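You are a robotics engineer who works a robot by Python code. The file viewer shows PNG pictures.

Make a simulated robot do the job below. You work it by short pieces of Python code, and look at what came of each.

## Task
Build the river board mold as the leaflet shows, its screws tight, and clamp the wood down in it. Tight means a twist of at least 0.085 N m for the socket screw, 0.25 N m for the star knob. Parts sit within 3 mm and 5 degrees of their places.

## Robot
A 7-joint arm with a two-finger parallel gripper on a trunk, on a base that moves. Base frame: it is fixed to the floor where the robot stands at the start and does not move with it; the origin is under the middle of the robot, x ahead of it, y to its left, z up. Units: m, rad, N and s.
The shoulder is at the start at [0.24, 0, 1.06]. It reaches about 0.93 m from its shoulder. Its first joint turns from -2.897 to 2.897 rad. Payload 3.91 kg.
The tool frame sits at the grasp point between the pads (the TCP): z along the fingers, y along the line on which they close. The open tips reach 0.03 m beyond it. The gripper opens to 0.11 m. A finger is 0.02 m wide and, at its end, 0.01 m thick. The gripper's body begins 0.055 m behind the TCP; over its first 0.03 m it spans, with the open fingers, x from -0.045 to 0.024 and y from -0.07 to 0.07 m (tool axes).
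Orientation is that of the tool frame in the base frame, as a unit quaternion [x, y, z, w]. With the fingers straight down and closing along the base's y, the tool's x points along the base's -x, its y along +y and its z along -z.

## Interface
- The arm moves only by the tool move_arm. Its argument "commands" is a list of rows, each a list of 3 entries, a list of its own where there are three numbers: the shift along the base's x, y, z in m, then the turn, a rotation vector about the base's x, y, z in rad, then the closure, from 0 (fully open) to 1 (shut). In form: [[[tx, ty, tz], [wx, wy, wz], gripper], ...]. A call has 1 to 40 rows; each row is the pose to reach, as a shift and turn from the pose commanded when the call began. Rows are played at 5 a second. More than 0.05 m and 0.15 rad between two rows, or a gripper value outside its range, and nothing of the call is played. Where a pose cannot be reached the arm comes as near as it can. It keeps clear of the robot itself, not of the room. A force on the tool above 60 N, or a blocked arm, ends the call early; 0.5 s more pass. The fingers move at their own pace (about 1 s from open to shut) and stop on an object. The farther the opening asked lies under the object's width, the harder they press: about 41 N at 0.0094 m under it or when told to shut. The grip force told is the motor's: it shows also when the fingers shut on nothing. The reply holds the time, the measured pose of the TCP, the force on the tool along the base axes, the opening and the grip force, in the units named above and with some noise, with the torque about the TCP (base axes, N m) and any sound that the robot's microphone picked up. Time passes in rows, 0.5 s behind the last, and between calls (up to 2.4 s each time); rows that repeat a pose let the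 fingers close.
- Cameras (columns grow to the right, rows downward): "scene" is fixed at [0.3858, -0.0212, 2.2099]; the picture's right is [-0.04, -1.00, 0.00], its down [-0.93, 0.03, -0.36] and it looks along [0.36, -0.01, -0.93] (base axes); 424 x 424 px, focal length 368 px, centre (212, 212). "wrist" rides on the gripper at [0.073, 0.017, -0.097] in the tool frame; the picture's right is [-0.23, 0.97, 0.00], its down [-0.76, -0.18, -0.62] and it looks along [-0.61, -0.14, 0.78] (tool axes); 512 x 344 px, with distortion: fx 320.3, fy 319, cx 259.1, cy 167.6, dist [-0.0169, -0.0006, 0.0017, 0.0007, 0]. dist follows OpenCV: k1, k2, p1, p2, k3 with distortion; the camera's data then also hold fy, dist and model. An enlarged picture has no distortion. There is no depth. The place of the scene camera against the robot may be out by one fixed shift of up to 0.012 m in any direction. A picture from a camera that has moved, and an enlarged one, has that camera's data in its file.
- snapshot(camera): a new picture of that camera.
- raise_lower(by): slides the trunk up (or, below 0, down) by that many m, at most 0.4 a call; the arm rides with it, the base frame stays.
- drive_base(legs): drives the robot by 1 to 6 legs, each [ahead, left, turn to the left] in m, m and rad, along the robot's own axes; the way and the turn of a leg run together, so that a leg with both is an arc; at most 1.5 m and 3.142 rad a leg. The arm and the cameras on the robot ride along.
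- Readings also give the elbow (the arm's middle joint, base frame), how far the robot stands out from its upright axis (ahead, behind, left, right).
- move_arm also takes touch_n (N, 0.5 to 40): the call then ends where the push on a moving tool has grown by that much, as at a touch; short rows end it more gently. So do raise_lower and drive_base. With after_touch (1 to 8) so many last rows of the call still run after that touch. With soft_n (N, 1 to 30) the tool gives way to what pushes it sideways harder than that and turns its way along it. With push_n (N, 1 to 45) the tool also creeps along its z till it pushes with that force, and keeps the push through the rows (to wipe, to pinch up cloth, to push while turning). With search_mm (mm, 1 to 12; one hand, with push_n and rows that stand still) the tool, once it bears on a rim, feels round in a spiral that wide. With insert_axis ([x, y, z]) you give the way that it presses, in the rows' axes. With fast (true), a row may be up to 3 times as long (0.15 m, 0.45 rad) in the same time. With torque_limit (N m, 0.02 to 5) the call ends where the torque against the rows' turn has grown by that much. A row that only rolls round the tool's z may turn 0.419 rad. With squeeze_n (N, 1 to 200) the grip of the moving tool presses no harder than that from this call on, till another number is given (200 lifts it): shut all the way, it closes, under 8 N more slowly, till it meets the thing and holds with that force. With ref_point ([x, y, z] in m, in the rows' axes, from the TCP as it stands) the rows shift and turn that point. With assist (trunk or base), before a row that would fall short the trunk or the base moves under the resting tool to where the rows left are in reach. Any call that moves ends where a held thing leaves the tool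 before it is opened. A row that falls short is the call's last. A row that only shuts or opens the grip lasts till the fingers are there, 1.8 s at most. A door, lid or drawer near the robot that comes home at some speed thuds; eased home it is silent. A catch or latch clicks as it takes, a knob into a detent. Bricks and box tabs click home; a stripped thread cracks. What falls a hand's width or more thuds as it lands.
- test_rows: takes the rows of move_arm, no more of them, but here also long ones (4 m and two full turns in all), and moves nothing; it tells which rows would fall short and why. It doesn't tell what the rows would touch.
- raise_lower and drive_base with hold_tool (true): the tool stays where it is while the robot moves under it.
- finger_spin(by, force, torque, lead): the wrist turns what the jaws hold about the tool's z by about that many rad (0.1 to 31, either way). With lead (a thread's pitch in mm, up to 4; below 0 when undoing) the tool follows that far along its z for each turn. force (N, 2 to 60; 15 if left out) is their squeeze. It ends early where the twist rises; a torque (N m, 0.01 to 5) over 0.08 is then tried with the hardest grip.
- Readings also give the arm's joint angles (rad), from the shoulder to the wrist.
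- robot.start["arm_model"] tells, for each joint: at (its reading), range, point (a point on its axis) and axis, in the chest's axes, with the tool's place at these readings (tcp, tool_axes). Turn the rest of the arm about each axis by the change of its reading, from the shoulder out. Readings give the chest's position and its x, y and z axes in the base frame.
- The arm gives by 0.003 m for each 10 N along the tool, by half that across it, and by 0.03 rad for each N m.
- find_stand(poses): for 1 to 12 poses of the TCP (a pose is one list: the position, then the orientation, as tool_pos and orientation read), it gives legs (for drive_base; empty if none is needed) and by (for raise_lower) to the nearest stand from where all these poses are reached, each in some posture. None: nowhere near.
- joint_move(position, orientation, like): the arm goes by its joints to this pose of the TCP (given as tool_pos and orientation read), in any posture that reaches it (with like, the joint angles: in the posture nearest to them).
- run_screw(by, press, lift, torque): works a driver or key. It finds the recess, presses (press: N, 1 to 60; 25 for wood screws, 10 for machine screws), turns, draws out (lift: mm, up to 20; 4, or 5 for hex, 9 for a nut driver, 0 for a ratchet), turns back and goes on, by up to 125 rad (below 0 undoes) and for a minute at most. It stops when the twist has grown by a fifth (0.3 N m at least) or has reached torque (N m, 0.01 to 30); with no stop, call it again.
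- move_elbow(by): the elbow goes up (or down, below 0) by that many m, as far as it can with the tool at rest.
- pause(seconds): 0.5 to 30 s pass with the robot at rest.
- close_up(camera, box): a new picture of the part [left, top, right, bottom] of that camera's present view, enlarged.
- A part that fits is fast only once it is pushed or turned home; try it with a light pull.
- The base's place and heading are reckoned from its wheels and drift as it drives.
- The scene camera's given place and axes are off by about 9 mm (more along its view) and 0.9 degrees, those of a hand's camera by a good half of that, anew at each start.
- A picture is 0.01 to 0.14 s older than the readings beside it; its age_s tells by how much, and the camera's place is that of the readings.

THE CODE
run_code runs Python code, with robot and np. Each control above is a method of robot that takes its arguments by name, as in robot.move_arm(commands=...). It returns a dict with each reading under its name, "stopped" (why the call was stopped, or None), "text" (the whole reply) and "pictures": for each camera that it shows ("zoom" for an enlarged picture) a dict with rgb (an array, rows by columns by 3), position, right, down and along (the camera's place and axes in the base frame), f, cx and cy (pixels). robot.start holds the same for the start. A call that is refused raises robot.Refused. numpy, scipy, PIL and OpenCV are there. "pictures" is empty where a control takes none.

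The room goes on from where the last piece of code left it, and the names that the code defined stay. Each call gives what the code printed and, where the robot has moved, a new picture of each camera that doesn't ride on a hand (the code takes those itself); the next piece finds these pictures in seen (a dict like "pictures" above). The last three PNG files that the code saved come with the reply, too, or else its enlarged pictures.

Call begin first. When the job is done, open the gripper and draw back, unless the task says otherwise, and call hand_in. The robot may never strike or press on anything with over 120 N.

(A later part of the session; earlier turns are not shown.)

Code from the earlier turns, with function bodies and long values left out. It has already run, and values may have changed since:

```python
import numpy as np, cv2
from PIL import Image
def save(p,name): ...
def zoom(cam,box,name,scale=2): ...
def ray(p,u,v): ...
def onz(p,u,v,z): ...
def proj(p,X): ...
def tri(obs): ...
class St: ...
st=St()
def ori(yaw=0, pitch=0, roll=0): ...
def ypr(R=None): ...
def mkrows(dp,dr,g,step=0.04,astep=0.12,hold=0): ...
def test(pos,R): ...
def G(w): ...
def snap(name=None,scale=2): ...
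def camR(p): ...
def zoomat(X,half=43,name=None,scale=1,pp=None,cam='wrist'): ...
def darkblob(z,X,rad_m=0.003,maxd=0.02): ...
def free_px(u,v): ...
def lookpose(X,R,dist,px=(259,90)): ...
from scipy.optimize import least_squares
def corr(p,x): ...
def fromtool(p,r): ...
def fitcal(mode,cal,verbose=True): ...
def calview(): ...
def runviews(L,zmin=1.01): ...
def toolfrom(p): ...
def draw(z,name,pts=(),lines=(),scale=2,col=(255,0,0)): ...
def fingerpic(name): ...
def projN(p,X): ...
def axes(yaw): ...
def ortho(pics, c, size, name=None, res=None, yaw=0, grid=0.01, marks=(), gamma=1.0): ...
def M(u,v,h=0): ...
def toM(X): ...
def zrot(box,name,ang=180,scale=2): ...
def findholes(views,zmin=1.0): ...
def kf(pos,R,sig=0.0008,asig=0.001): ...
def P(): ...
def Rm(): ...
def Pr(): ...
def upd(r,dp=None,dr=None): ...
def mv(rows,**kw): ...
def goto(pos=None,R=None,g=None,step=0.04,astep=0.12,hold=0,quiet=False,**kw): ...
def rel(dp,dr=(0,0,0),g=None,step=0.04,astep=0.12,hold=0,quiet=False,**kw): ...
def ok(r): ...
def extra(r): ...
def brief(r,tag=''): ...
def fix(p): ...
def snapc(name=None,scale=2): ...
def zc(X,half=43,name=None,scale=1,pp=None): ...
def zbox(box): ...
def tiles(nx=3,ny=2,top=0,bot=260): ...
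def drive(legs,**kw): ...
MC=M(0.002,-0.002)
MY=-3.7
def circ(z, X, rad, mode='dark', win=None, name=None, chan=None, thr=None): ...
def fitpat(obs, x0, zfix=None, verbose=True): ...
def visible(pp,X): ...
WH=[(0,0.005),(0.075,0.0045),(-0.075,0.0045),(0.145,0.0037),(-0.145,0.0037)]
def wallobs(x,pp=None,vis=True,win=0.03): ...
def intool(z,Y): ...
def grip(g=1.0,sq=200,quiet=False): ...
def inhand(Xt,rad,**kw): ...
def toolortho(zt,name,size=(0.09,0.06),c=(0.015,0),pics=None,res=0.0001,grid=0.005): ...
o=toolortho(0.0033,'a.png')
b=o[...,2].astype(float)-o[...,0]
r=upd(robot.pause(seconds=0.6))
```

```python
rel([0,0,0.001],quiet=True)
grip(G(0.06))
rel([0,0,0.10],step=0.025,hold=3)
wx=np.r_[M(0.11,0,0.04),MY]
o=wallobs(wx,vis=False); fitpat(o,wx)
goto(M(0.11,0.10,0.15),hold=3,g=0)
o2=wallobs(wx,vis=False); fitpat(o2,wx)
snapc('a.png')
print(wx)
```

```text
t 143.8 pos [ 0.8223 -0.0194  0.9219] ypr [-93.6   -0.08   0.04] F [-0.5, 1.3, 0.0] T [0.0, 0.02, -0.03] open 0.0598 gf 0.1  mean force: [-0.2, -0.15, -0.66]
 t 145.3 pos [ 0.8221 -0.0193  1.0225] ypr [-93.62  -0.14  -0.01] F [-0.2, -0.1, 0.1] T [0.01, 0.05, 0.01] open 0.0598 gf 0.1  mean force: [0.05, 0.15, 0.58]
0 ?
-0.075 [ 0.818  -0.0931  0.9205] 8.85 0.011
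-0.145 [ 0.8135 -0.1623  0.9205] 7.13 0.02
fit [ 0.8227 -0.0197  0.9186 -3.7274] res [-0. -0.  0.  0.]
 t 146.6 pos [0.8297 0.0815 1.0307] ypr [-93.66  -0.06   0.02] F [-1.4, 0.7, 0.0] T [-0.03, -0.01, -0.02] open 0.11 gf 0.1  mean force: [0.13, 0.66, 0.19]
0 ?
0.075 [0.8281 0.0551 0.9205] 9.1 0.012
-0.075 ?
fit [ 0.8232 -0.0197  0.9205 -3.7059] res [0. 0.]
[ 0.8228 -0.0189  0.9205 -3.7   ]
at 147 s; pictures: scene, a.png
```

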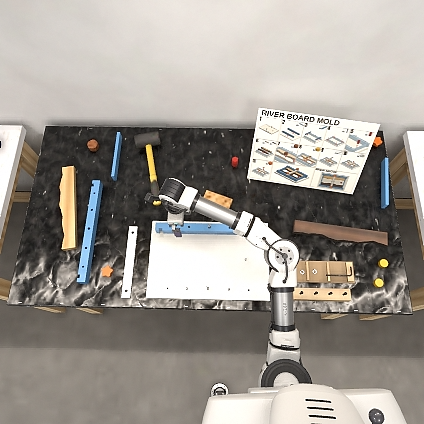

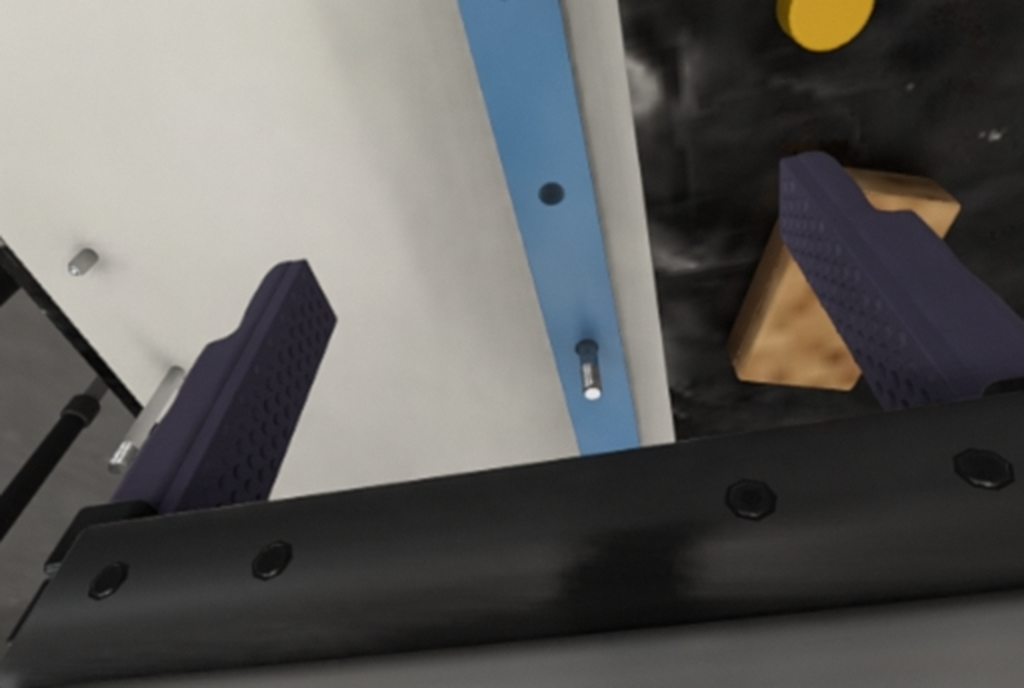

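```python
MC=MC+[0,-0.0007,0]
goto([0.74,0.0,1.10],ori(-45),quiet=True)
drive([[0.0,0.35,0]])
goto([0.78,0.42,1.05],ori(-3),hold=3)
pA=snapc('a.png'); tA=tiles()
ortho([pA]+tA,[0.842,0.427,0.899],(0.46,0.24),'b.png',yaw=-3,grid=0.02,res=0.0005)
print(st.r['text'])
```

```text
t 152.0 pos [0.7431 0.3471 1.0983] ypr [-45.28  -0.06  -0.15] F [0.2, -0.4, 0.8] T [-0.02, 0.01, 0.0] open 0.11 gf 0.1  
base [0.0621, 0.1539, -0.008] chest [0.2032, 0.1514, 1.0601] elbow [0.6182, 0.025, 1.1924]
 t 154.0 pos [0.779  0.4205 1.0495] ypr [-2.98 -0.09  0.08] F [-0.3, -0.3, -0.3] T [0.01, -0.01, 0.0] open 0.11 gf 0.0  mean force: [0.31, 0.27, -0.05]
time_s: 154.0
tool_pos: [0.7781, 0.4209, 1.049]
orientation: [0.026, 1.0, 0.001, -0.001]
contact_force: [-0.3, -0.3, -0.3]
mean force: [0.31, 0.27, -0.05]
torque: [0.01, -0.01, 0.0]
opening: 0.11
gripper_force: 0.0
joint angles: [0.246, 1.845, -1.361, 1.473, -1.309, 1.798, -1.815]
elbow: [0.6463, 0.0948, 1.1631]
joints allow a turn about the tool's z of: [4.887, -1.222]
trunk travel left (down, up): [-0.575, 0.108]
robot x, y, heading: [0.0621, 0.1543, -0.008]
stands out: [0.759, 0.34, 0.345, 0.34]
chest position: [0.2034, 0.1526, 1.0594]
chest axes: [[0.9999, -0.0103, 0.0], [0.0103, 0.9999, -0.0001], [0.0, 0.0001, 1.0]]
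at 154 s; pictures: scene, a.png, b.png
```

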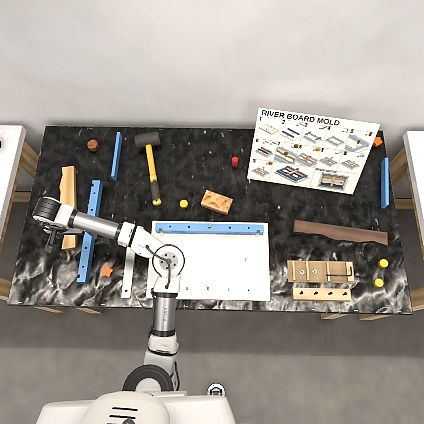

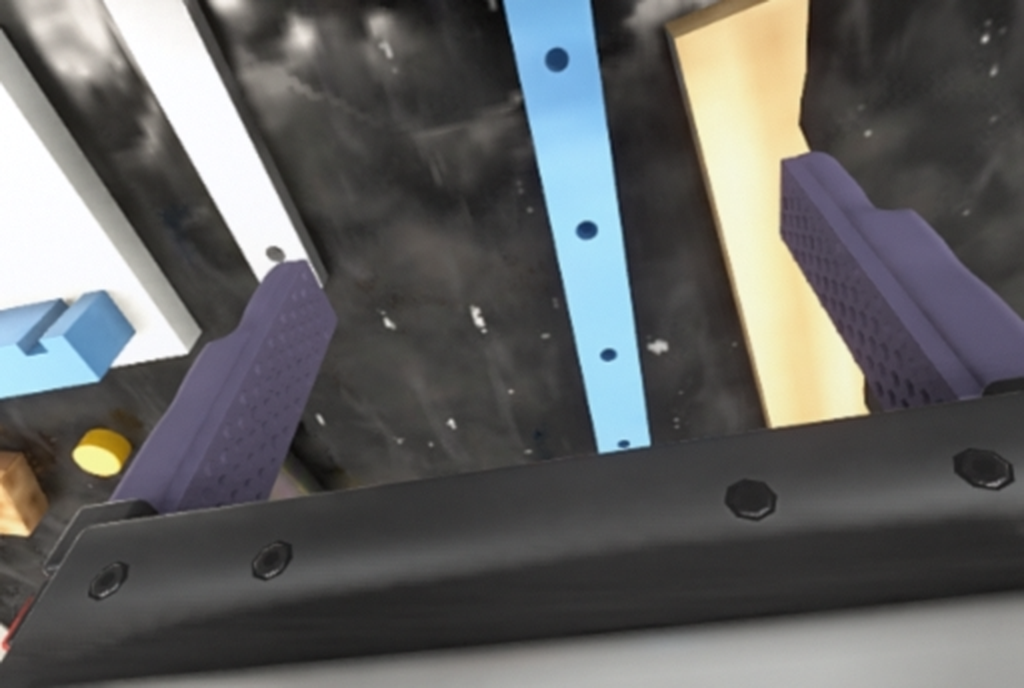

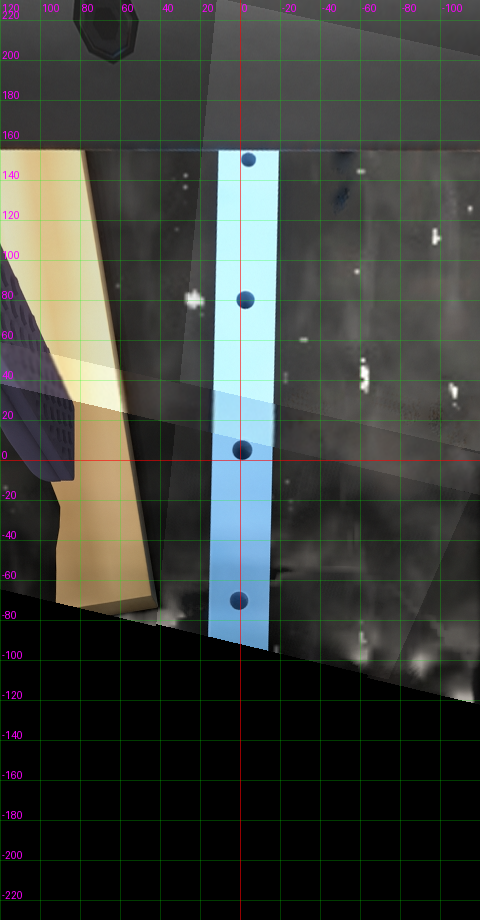

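```python
wl=np.array([0.847,0.426,0.899,-94.2]); o=wallobs(wl); wl=fitpat(o,wl)
def moldobs(pts,pp=None,win=0.04):
    # pts: (u,v,h,rad)
    pp=pp or snapc(); out=[]
    for u,v,h,r in pts:
        X=M(u,v,h)
        if not visible(pp,X): continue
        z=zc(X,43,pp=pp); c=circ(z,X,r,win=win)
        if c is None: print((u,v),'?'); continue
        print((u,v),np.round((toM(c[0])-[u,v,h])[:2]*1000,2),round(c[1]*1000,2),round(c[2],3)); out.append((z,(u,v,h),c[0]))
    return out
def fitmold(obs,apply=True):
    global MC,MY
    def res(x):
        eu,ev=axes(x[2]); return np.concatenate([(Y[:2]-(x[:2]+(u*eu+v*ev)[:2]))*1000 for z,(u,v,h),Y in obs]+[[(x[2]-MY)*0.3]])
    s=least_squares(res,[MC[0],MC[1],MY],x_scale=[.001,.001,.1]); print('mold',s.x,'shift',np.round((s.x[:2]-MC[:2])*1000,1),'res',np.round(s.fun,2))
    if apply: MC=np.r_[s.x[:2],MC[2]]; MY=s.x[2]
FARH=[(0.11,v,0.0395,r) for v,r in WH[1:]]
NEARB=[(-0.11,v,0,0.003) for v in(0.145,-0.145)]
goto(M(0.10,0.15,0.17),ori(-93.7),hold=3)
mo=moldobs(FARH+NEARB)
goto(M(-0.10,0.13,0.15),ori(-93.7),hold=3)
mo+=moldobs(FARH+NEARB)
goto(M(-0.10,-0.10,0.15),ori(-93.7),hold=3)
mo+=moldobs(FARH+NEARB)
fitmold(mo)
```

```text
0 [0.847  0.4259 0.899 ] 9.5 0.008
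0.075 [0.922  0.4204 0.899 ] 8.65 0.011
-0.075 [0.772  0.4316 0.899 ] 8.88 0.012
fit [  0.8466   0.426    0.8996 -94.2486] res [ 0.03 -0.04 -0.02  0.02 -0.02  0.02]
 t 157.5 pos [0.8225 0.1312 1.0503] ypr [-93.65  -0.     0.14] F [-0.4, 0.0, -0.7] T [0.02, -0.02, 0.0] open 0.11 gf 0.1  mean force: [0.11, -0.02, 0.2]
(0.11, 0.075) [ 0.07 -6.69] 9.43 0.012
(0.11, 0.145) [ 0.49 -6.76] 8.08 0.011
(-0.11, 0.145) [ 2.06 -5.16] 6.34 0.015
 t 159.4 pos [0.6217 0.1238 1.0304] ypr [-93.79   0.03  -0.03] F [-0.2, -0.3, 0.1] T [-0.01, 0.0, 0.01] open 0.11 gf 0.1  mean force: [-0.46, 0.08, -0.05]
(-0.11, 0.145) [ 0.47 -4.8 ] 6.64 0.013
 t 161.6 pos [ 0.6053 -0.108   1.026 ] ypr [-93.66   0.04   0.  ] F [0.1, -0.6, 0.0] T [-0.01, -0.02, 0.03] open 0.11 gf 0.0  mean force: [0.11, -0.33, 0.19]
(-0.11, -0.145) [-1.35 -4.25] 6.71 0.015
mold [ 0.7124 -0.0182 -4.1913] shift [-0.6 -5.7] res [-0.29 -0.01 -0.47 -0.06  1.07 -0.45 -0.5   0.01  0.2   0.5  -0.15]
at 162 s; pictures: scene, 356_zoom.png, 359_zoom.png, 362_zoom.png
```

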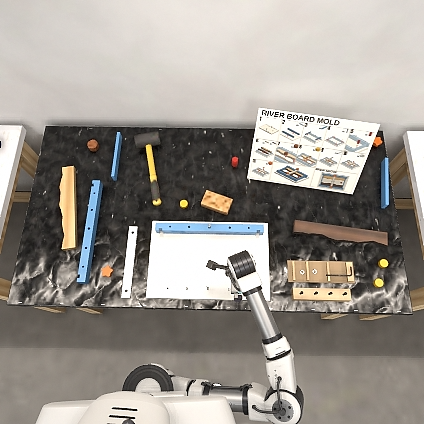

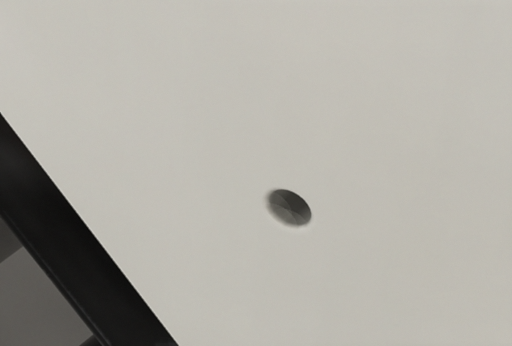

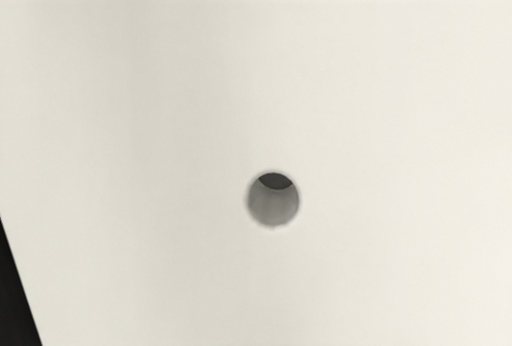

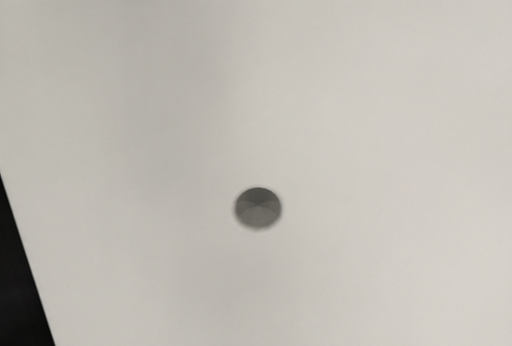

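```python
goto([0.72,0.15,1.05],ori(-60),quiet=True)
goto([wl[0],wl[1],1.03],ori(wl[3]+90),quiet=True,g=G(0.055))
goto([wl[0],wl[1],0.97],hold=3)
wl[2]=0.8993
o=wallobs(wl,vis=False); fitpat(o,wl,zfix=0.8993)
Y=o[0][2]; print(intool(o[0][0],Y))
r=goto([Y[0],Y[1],0.902],step=0.02,hold=3,touch_n=8)
q=inhand([0,0,0.003],0.005)
if ok(r) and q is not None and np.linalg.norm(q[:2])<0.002:
    grip(1.0,20); grip(1.0,200)
    rel([0,0,0.02],step=0.005,hold=3)
    inhand([0,0,0.003],0.005)
    rel([0,0,0.095],step=0.02,hold=3)
    inhand([0,0,0.003],0.005)
toolortho(0.003,'a.png')
```

```text
t 167.2 pos [0.8458 0.4269 0.9694] ypr [-4.3  -0.08  0.1 ] F [0.5, -0.6, -0.6] T [-0.01, 0.01, -0.02] open 0.0547 gf 0.1  mean force: [0.29, 0.61, -0.2]
0 [0.8474 0.4259 0.8993] 9.62 0.013
0.075 [0.9221 0.4203 0.8993] 8.69 0.009
0.145 ?
fit [  0.8474   0.4259   0.8993 -94.2435] res [ 0.04 -0.   -0.04  0.  ]
[-0.0017 -0.0012  0.0703]
 t 170.7 pos [0.847  0.4259 0.9016] ypr [-4.34  0.03  0.07] F [-0.3, -0.8, -0.8] T [0.01, 0.01, -0.02] open 0.0547 gf 0.0  mean force: [-0.05, -0.11, -0.15]
in hand mm [-0.95 -0.33  3.  ] dia 9.69 0.026
 t 172.7 pos [0.8467 0.4257 0.9014] ypr [-4.35  0.06  0.09] F [-0.9, -0.9, -0.5] T [0.04, -0.02, 0.01] open 0.0298 gf 20.4  mean force: [-0.24, 0.04, 0.04]
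 t 173.4 pos [0.8467 0.4257 0.9014] ypr [-4.35  0.06  0.09] F [-0.1, -0.4, 0.0] T [0.02, -0.05, 0.01] open 0.0298 gf 40.6  mean force: [-0.04, -0.08, -0.01]
 t 174.9 pos [0.8472 0.4257 0.9213] ypr [-4.35  0.08  0.06] F [-0.4, -0.8, -3.8] T [-0.03, 0.02, 0.05] open 0.0297 gf 40.7  mean force: [0.1, 0.01, -4.26]
in hand mm [-0.88  0.05  3.  ] dia 9.53 0.022
 t 176.6 pos [0.8471 0.4254 1.0167] ypr [-4.34  0.08  0.02] F [0.7, 0.1, -4.3] T [0.02, 0.0, -0.02] open 0.0297 gf 40.8  mean force: [-0.16, -0.36, -4.27]
in hand mm [-0.89  0.03  3.  ] dia 9.67 0.022
at 177 s; pictures: scene, a.png
```

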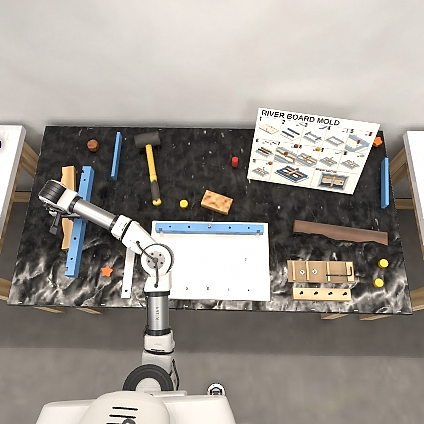

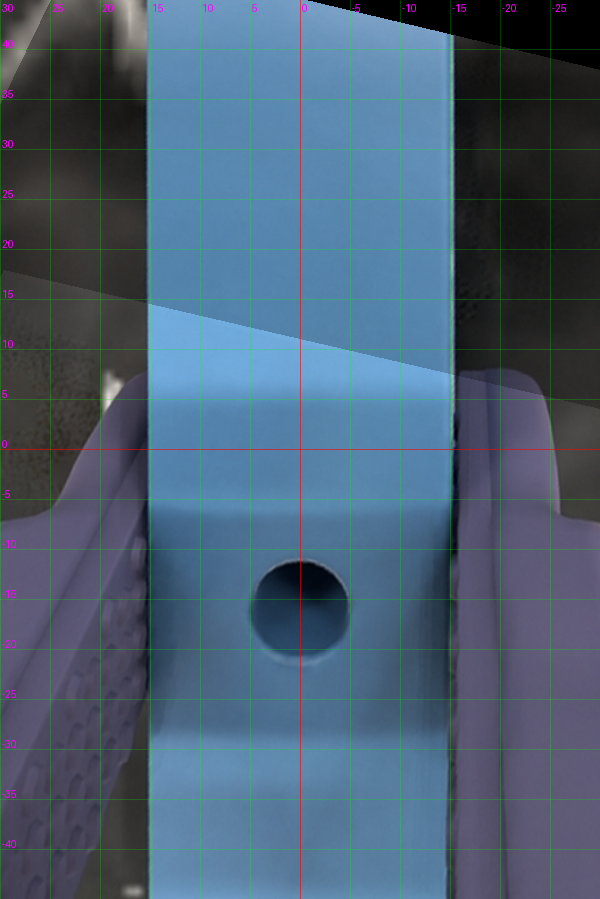

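```python
goto([0.76,0.25,1.025],ori(-40),step=0.025,astep=0.08,quiet=True)
goto([0.68,0.08,1.025],ori(-90+MY),step=0.025,astep=0.08,quiet=True)
goto(M(-0.11-0.028,-0.02,1.008-MC[2]),step=0.025,hold=4)
inhand([0,0,0.002],0.005)
pp=snapc('a.png')
S=M(-0.11,0,0.0675); z=zc(S,43,pp=pp)
ortho(z,S,(0.024,0.024),'b.png',yaw=MY,grid=0.002,res=0.00004)
```

```text
t 183.8 pos [ 0.5734 -0.0277  1.0078] ypr [-94.21  -0.01   0.14] F [-0.5, 0.2, -4.7] T [0.01, -0.04, -0.02] open 0.0297 gf 40.5  mean force: [-0.34, -0.4, -4.29]
in hand mm [-0.17 -0.04  2.  ] dia 9.83 0.022
at 184 s; pictures: scene, a.png, b.png
```

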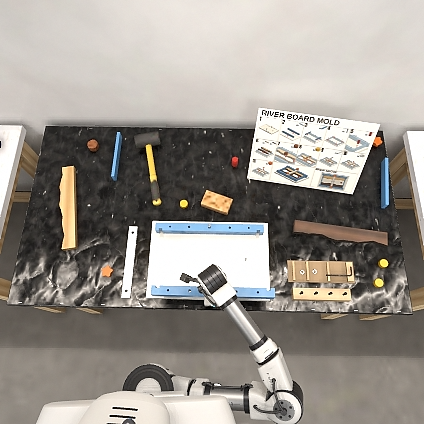

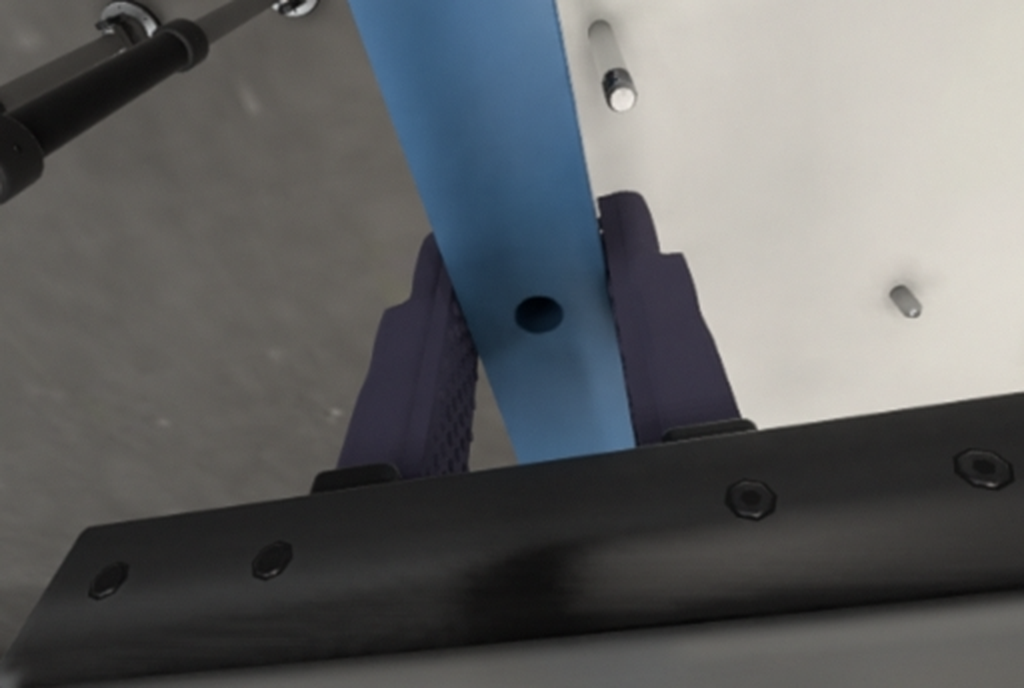

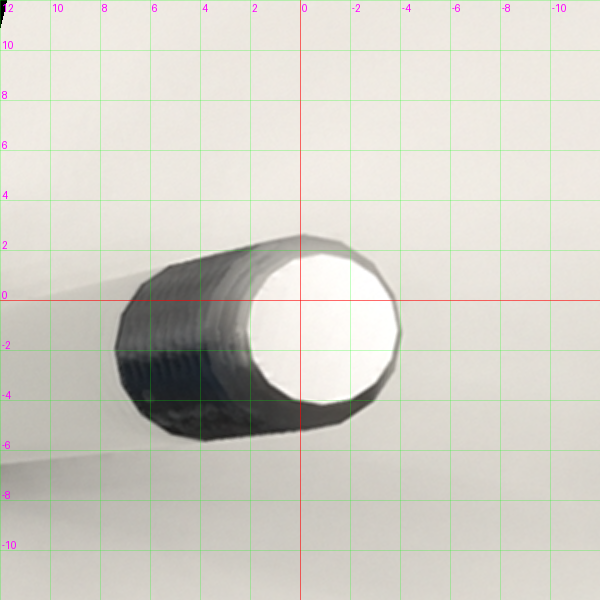

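```python
zoom('scene',[140,250,290,320],'a.png')
goto(M(-0.111,-0.0014,0.998-MC[2]),ori(-90+MY),step=0.01,hold=2)
r=rel([0,0,-0.018],step=0.002,touch_n=6,hold=3)
if ok(r):
    r=rel([0,0,-0.035],step=0.004,touch_n=6,hold=3)
    toolortho(0.002,'b.png',size=(0.03,0.03),c=(0,0),pics=[zbox([230,130,310,184])],res=0.00005,grid=0.002)
```

```text
t 185.1 pos [ 0.6014 -0.0116  0.9978] ypr [-94.2   -0.     0.05] F [0.5, 0.3, -4.0] T [-0.01, 0.0, 0.03] open 0.0297 gf 40.5  mean force: [0.1, 0.26, -4.72]
 t 187.7 pos [ 0.6017 -0.0116  0.9797] ypr [-94.18  -0.05   0.08] F [0.5, 3.8, -3.7] T [0.14, 0.02, -0.03] open 0.0297 gf 40.4  mean force: [-0.12, 3.48, -3.81]
 t 190.3 pos [ 0.6014 -0.0115  0.945 ] ypr [-94.16  -0.07   0.13] F [-0.9, 2.5, -3.2] T [0.05, -0.02, -0.03] open 0.0297 gf 40.6  mean force: [-0.18, 2.96, -4.24]
at 190 s; pictures: scene, a.png, b.png
```

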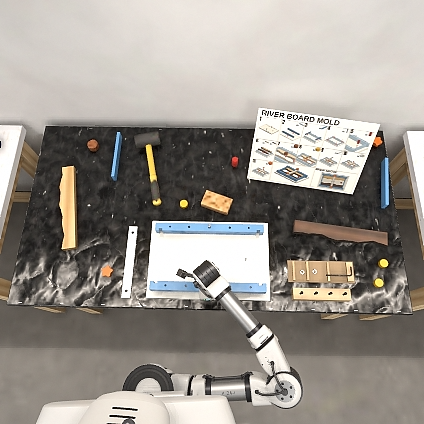

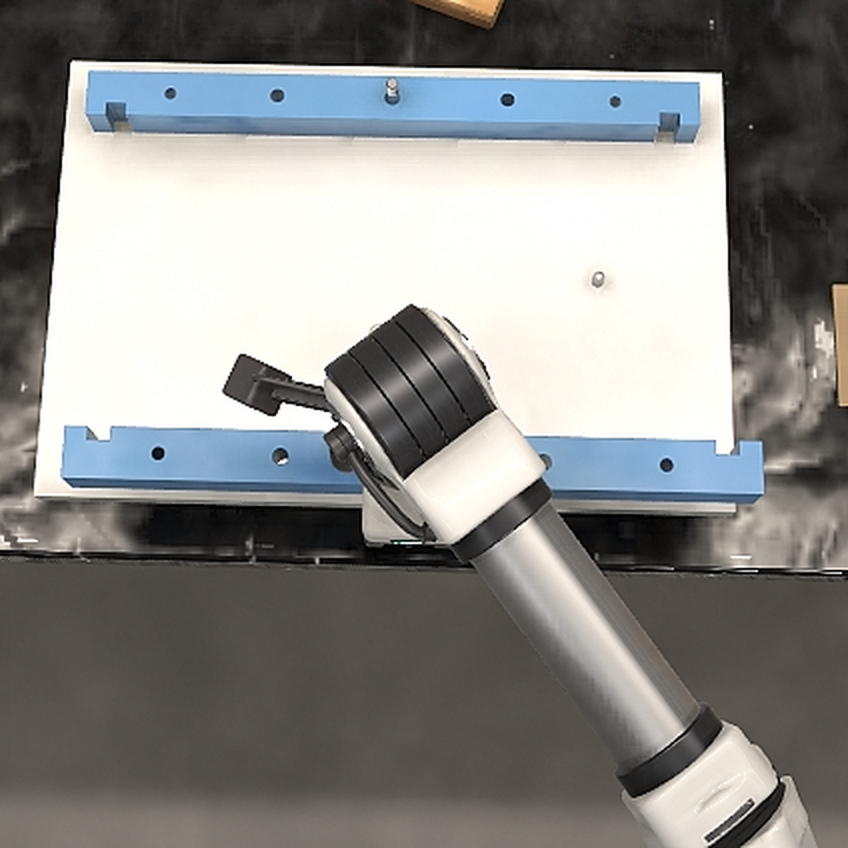

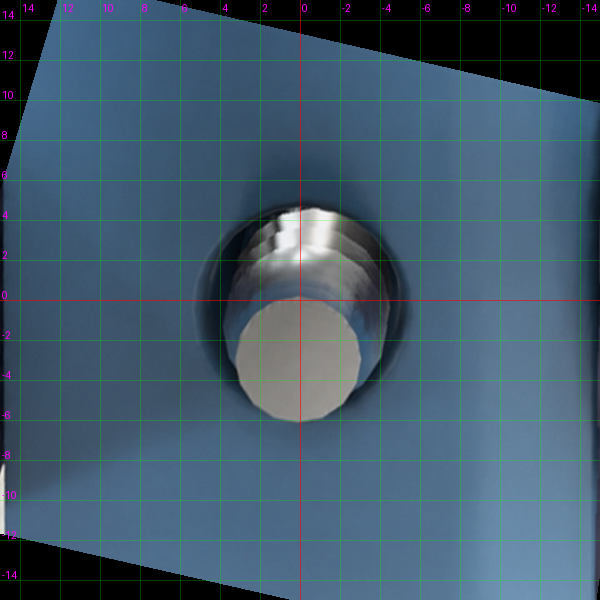

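```python
r=rel([0,0.0013,0],hold=3)
r=rel([0,0,-0.025],step=0.002,touch_n=8,hold=3)
r=upd(robot.pause(seconds=0.6)); brief(r)
```

```text
t 191.2 pos [ 0.6015 -0.0104  0.9449] ypr [-94.16  -0.1    0.1 ] F [-0.9, 0.3, -4.3] T [-0.01, 0.05, 0.01] open 0.0297 gf 40.7  mean force: [0.36, 0.1, -4.14]
 t 194.6 pos [ 0.6017 -0.0105  0.9205] ypr [-94.13  -0.02   0.07] F [-0.4, 1.4, 0.5] T [-0.03, 0.02, 0.06] open 0.0297 gf 41.1  mean force: [-0.19, 0.48, -0.19]
 t 195.2 pos [ 0.6017 -0.0105  0.9205] ypr [-94.13  -0.02   0.07] F [0.0, 0.3, -0.3] T [-0.07, 0.03, 0.03] open 0.0297 gf 40.6  mean force: [0.01, 0.6, -0.01]
at 195 s; pictures: scene
```

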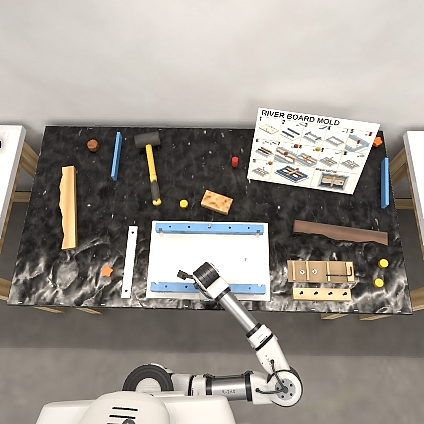

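```python
grip(G(0.06))
rel([0,0,0.10],step=0.025)
goto(M(-0.10,0.16,0.11),ori(-90+MY+90),g=0,hold=3)
pp=snapc('a.png')
X=M(-0.10,0.18,0.0392); z=zc(X,60,pp=pp)
ortho(z,X,(0.05,0.05),'b.png',yaw=MY,grid=0.002,res=0.00006)
goto(M(0.10,0.16,0.11),hold=3)
X=M(0.10,0.18,0.0392); z=zc(X,60)
ortho(z,X,(0.05,0.05),'c.png',yaw=MY,grid=0.002,res=0.00006)
```

```text
t 196.8 pos [ 0.6017 -0.0105  0.9205] ypr [-94.13  -0.02   0.07] F [0.2, -0.6, 0.8] T [0.0, -0.03, 0.01] open 0.0599 gf 0.0  mean force: [-0.1, 0.22, -0.43]
 t 198.0 pos [ 0.6009 -0.0107  1.0211] ypr [-94.13   0.05   0.05] F [-0.5, 0.1, 0.6] T [-0.01, 0.04, 0.01] open 0.0599 gf 0.0  
 t 201.5 pos [0.6245 0.1489 0.9899] ypr [-3.93 -0.    0.  ] F [1.2, -0.2, 0.0] T [-0.02, 0.01, 0.01] open 0.11 gf 0.0  mean force: [-0.13, -0.08, 0.28]
 t 203.2 pos [0.8241 0.134  0.9904] ypr [-3.99 -0.08 -0.01] F [0.9, 0.4, -0.5] T [-0.02, 0.02, -0.01] open 0.11 gf 0.1  mean force: [0.82, -0.09, 0.03]
at 203 s; pictures: scene, a.png, b.png, c.png
```

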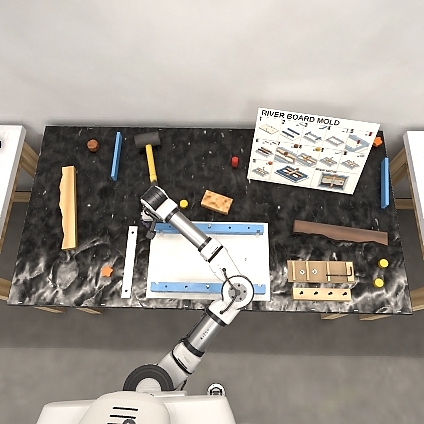

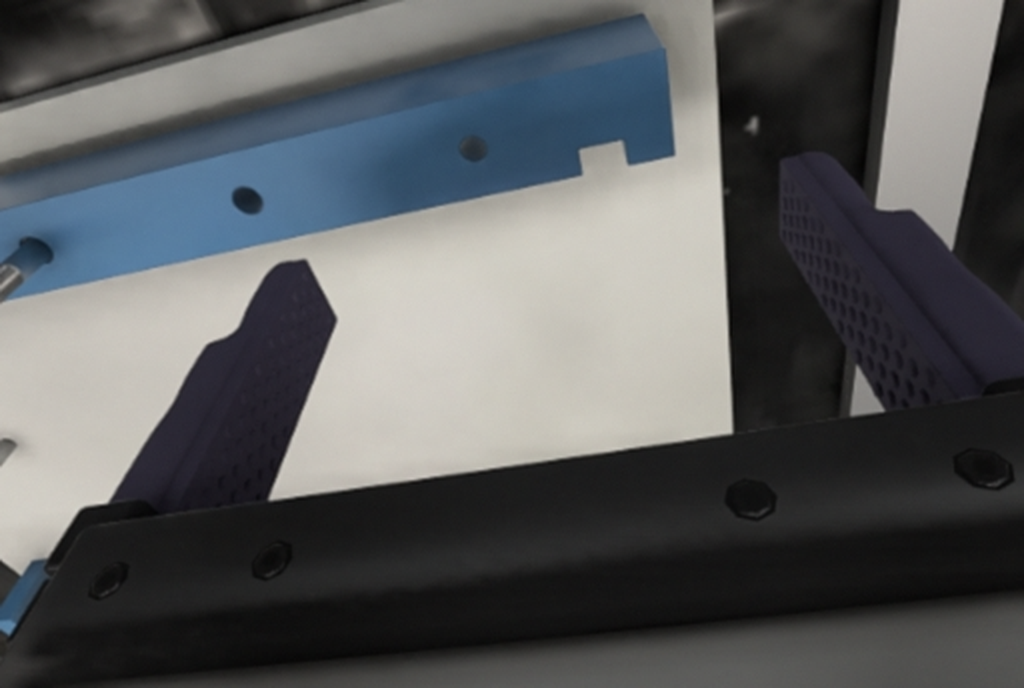

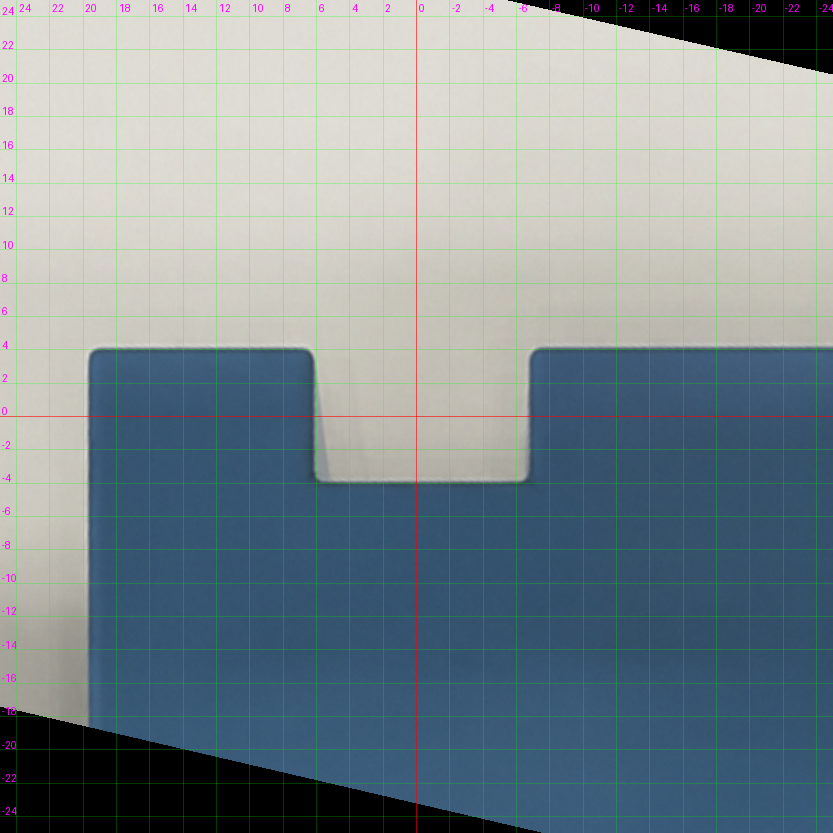

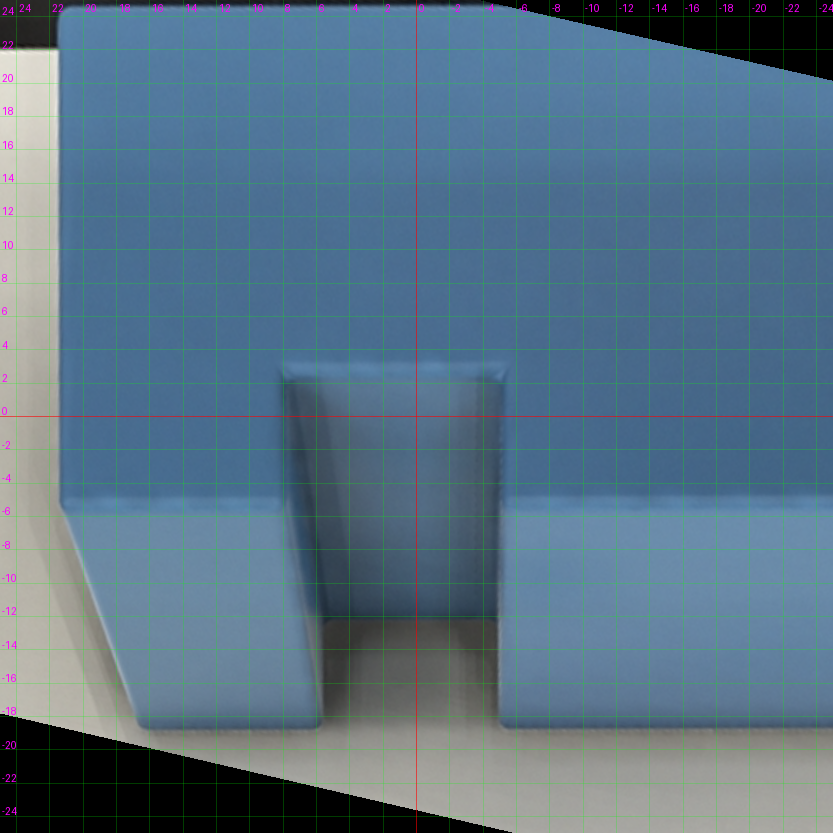

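```python
goto([0.68,0.10,1.08],ori(-90),quiet=True)
goto([0.56,0.10,1.08],ori(-170),hold=2)
pa=snapc('a.png')
goto([0.50,0.10,1.08],ori(-170,15),hold=2)
pb=snapc('b.png')
print(st.r['text'])
```

```text
t 209.2 pos [0.5597 0.1002 1.0796] ypr [-169.91    0.02    0.2 ] F [0.0, 0.8, 0.1] T [0.05, 0.01, 0.0] open 0.11 gf 0.1  mean force: [-0.47, -0.11, -0.12]
 t 210.4 pos [0.4997 0.0998 1.0798] ypr [-170.01   15.04   -0.07] F [0.1, 0.1, 0.0] T [-0.01, -0.01, -0.02] open 0.11 gf 0.0  mean force: [0.01, -0.23, -0.13]
time_s: 210.4
tool_pos: [0.4989, 0.0992, 1.0793]
orientation: [0.988, 0.086, -0.131, 0.01]
contact_force: [0.1, 0.1, 0.0]
mean force: [0.01, -0.23, -0.13]
torque: [-0.01, -0.01, -0.02]
opening: 0.11
gripper_force: 0.0
joint angles: [1.552, 1.955, -0.934, 2.384, -0.648, 1.854, 0.853]
elbow: [0.3316, -0.1763, 1.2133]
joints allow a turn about the tool's z of: [0.0, -4.014]
trunk travel left (down, up): [-0.575, 0.108]
robot x, y, heading: [0.0621, 0.1543, -0.008]
stands out: [0.564, 0.34, 0.34, 0.399]
chest position: [0.2029, 0.1523, 1.0608]
chest axes: [[0.9999, -0.0103, -0.0001], [0.0103, 0.9999, 0.0], [0.0001, 0.0, 1.0]]
at 210 s; pictures: scene, a.png, b.png
```

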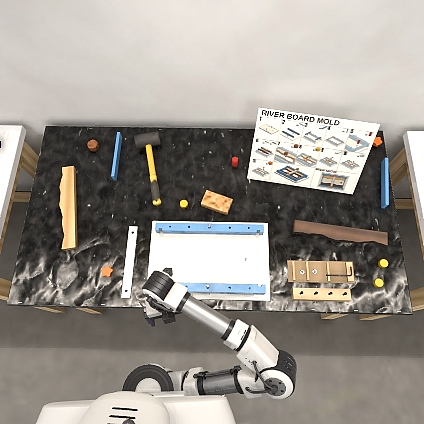

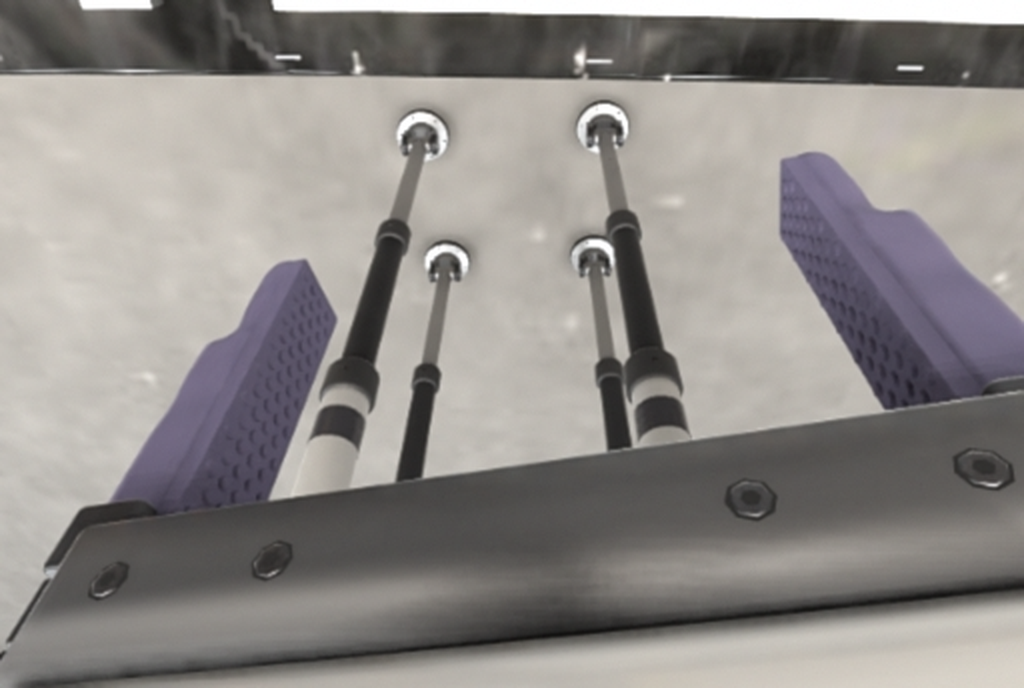

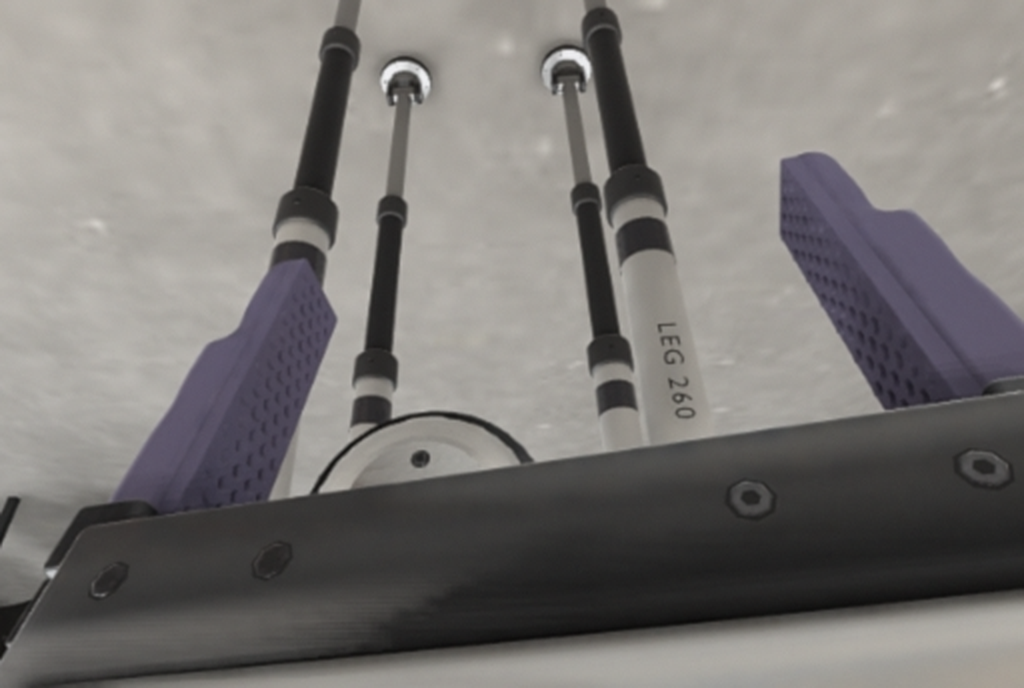

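```python
ZT=0.8595
print('edge',onz(pa,10,36.5,ZT),onz(pa,500,42.5,ZT))
print('feet',[onz(pa,u/2,v/2,0.02) for u,v in[(423,135),(603,127),(446,262),(594,258)]])
goto([0.62,0.10,1.10],ori(-120),quiet=True)
goto([0.75,0.30,1.10],ori(-30),quiet=True)
# scene calibration from mold points
def szoom(box,name=None,scale=2):
    z=robot.close_up(camera='scene',box=[int(b) for b in box])['pictures']['zoom']
    if name: Image.fromarray(z['rgb']).resize((424*scale,424*scale),Image.LANCZOS).save(name)
    return z
z=szoom([140,190,280,330],'a.png')
```

```text
edge [0.5606 0.3549 0.8595] [ 0.5261 -0.1289  0.8595]
feet [array([0.1984, 0.317 , 0.02  ]), array([ 0.1942, -0.0177,  0.02  ]), array([-0.0824,  0.3107,  0.02  ]), array([-0.0897, -0.0043,  0.02  ])]
at 216 s; pictures: scene, a.png
```

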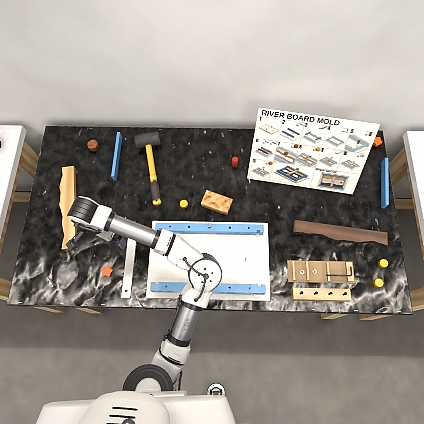

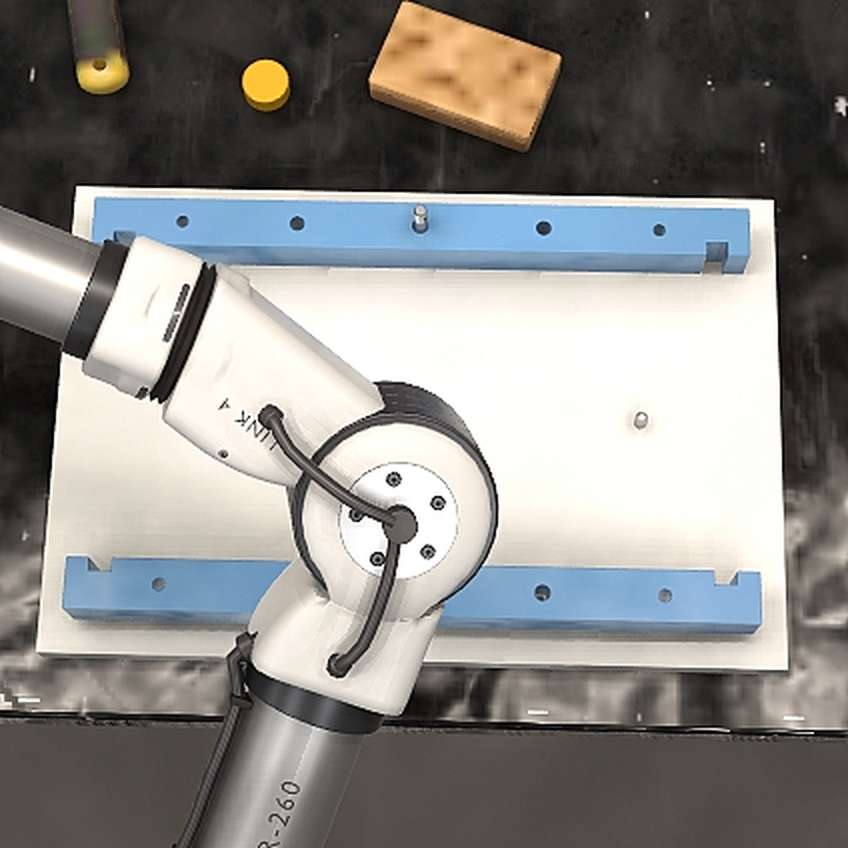

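```python
drive([[0.135,0.16,0]])
R=ori(-3,0); print(test([1.08,0.35,1.04],R))
goto([1.08,0.35,1.04],R,hold=3)
pA=snapc('a.png'); tA=tiles()
ortho([pA]+tA,[1.163,0.344,0.8995],(0.28,0.28),'b.png',yaw=0,grid=0.02,res=0.0003)
```

```text
t 217.8 pos [0.886  0.459  1.1001] ypr [-29.8   -0.08  -0.14] F [-0.9, 0.1, -0.2] T [-0.01, 0.02, -0.02] open 0.11 gf 0.1  
base [0.1946, 0.3082, -0.007] chest [0.3385, 0.3086, 1.0596] elbow [0.7361, 0.1457, 1.1939]
every row is in reach
 t 219.7 pos [1.0795 0.3496 1.0401] ypr [-3.21  0.07  0.15] F [-0.1, 0.4, -1.5] T [-0.01, 0.01, 0.03] open 0.11 gf 0.1  mean force: [0.75, -0.39, -0.05]
at 220 s; pictures: scene, a.png, b.png
```

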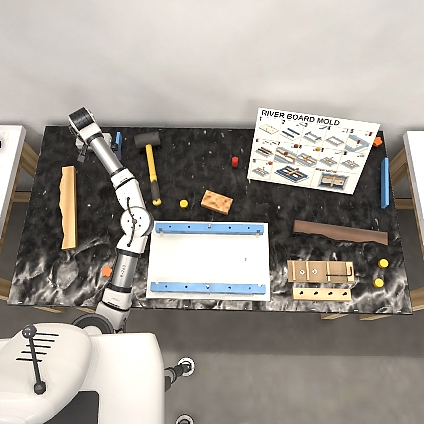

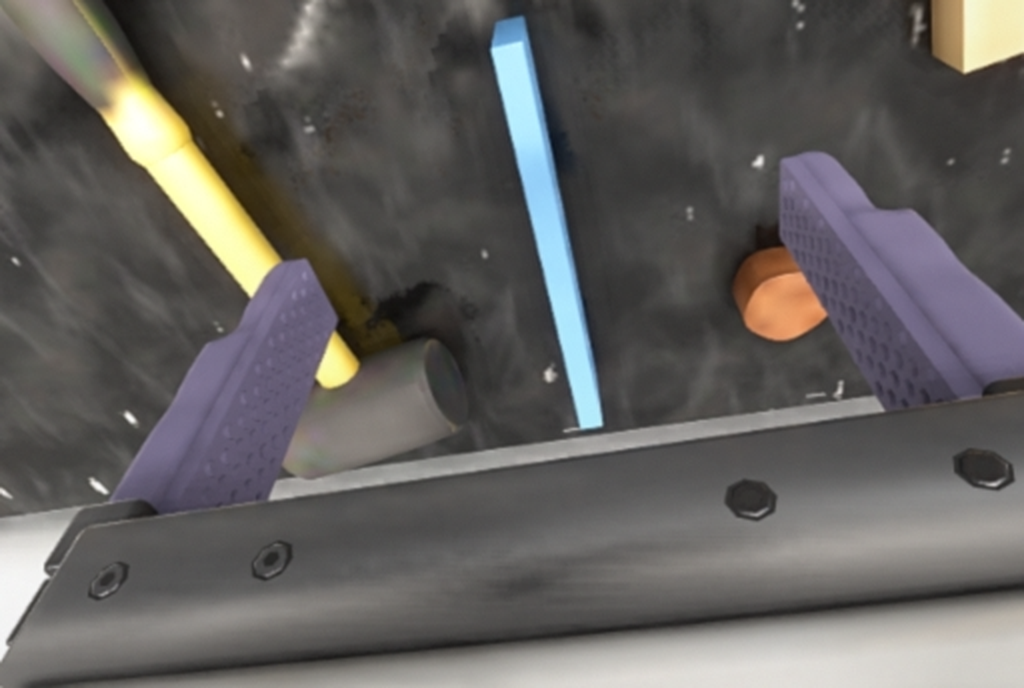

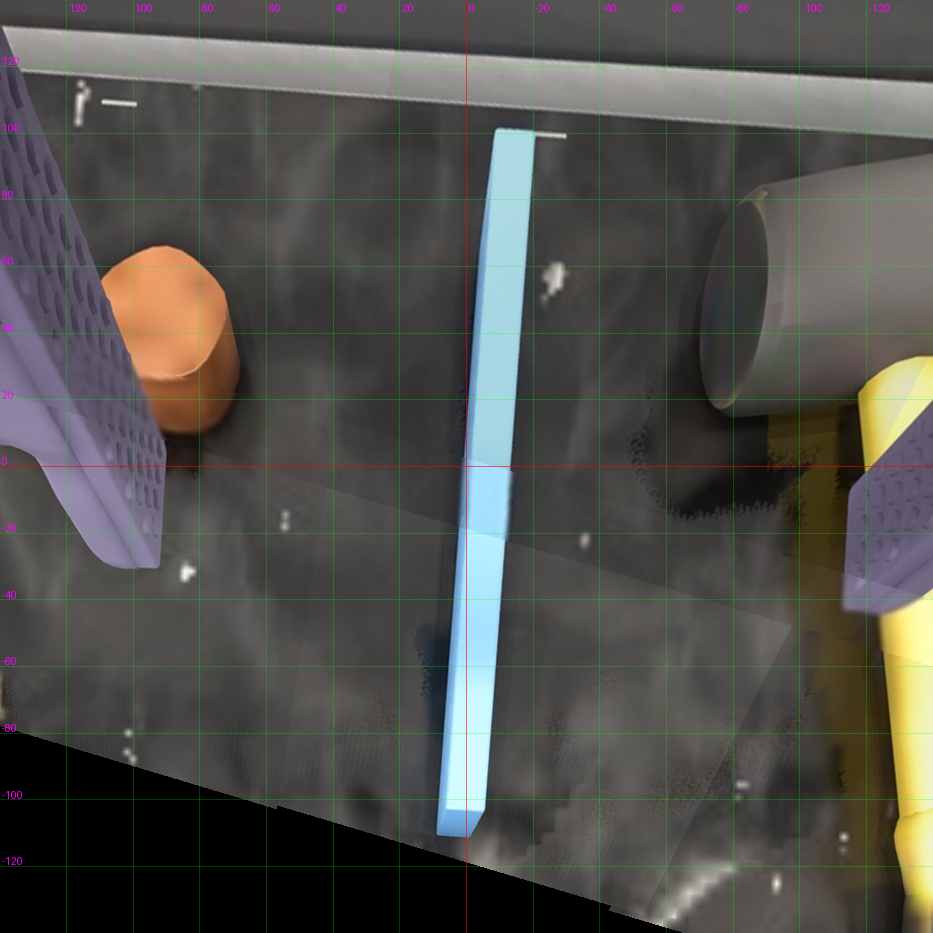

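```python
ec=np.array([1.162,0.3368,0.8995]); ey=-4.14; eu,ev=axes(ey)
gp=ec-0.0705*eu
goto([gp[0],gp[1],0.96],ori(ey),g=G(0.04),hold=3)
E=ec-0.1025*eu; z=zc(E,70); ortho(z,E,(0.04,0.04),'a.png',yaw=ey,grid=0.002,res=0.00006)
```

```text
t 221.0 pos [1.0916 0.3417 0.9603] ypr [-4.1   0.   -0.03] F [-0.2, 0.7, 0.2] T [0.01, 0.01, 0.0] open 0.0398 gf 0.0  mean force: [0.28, -0.11, -0.17]
at 221 s; pictures: scene, a.png
```

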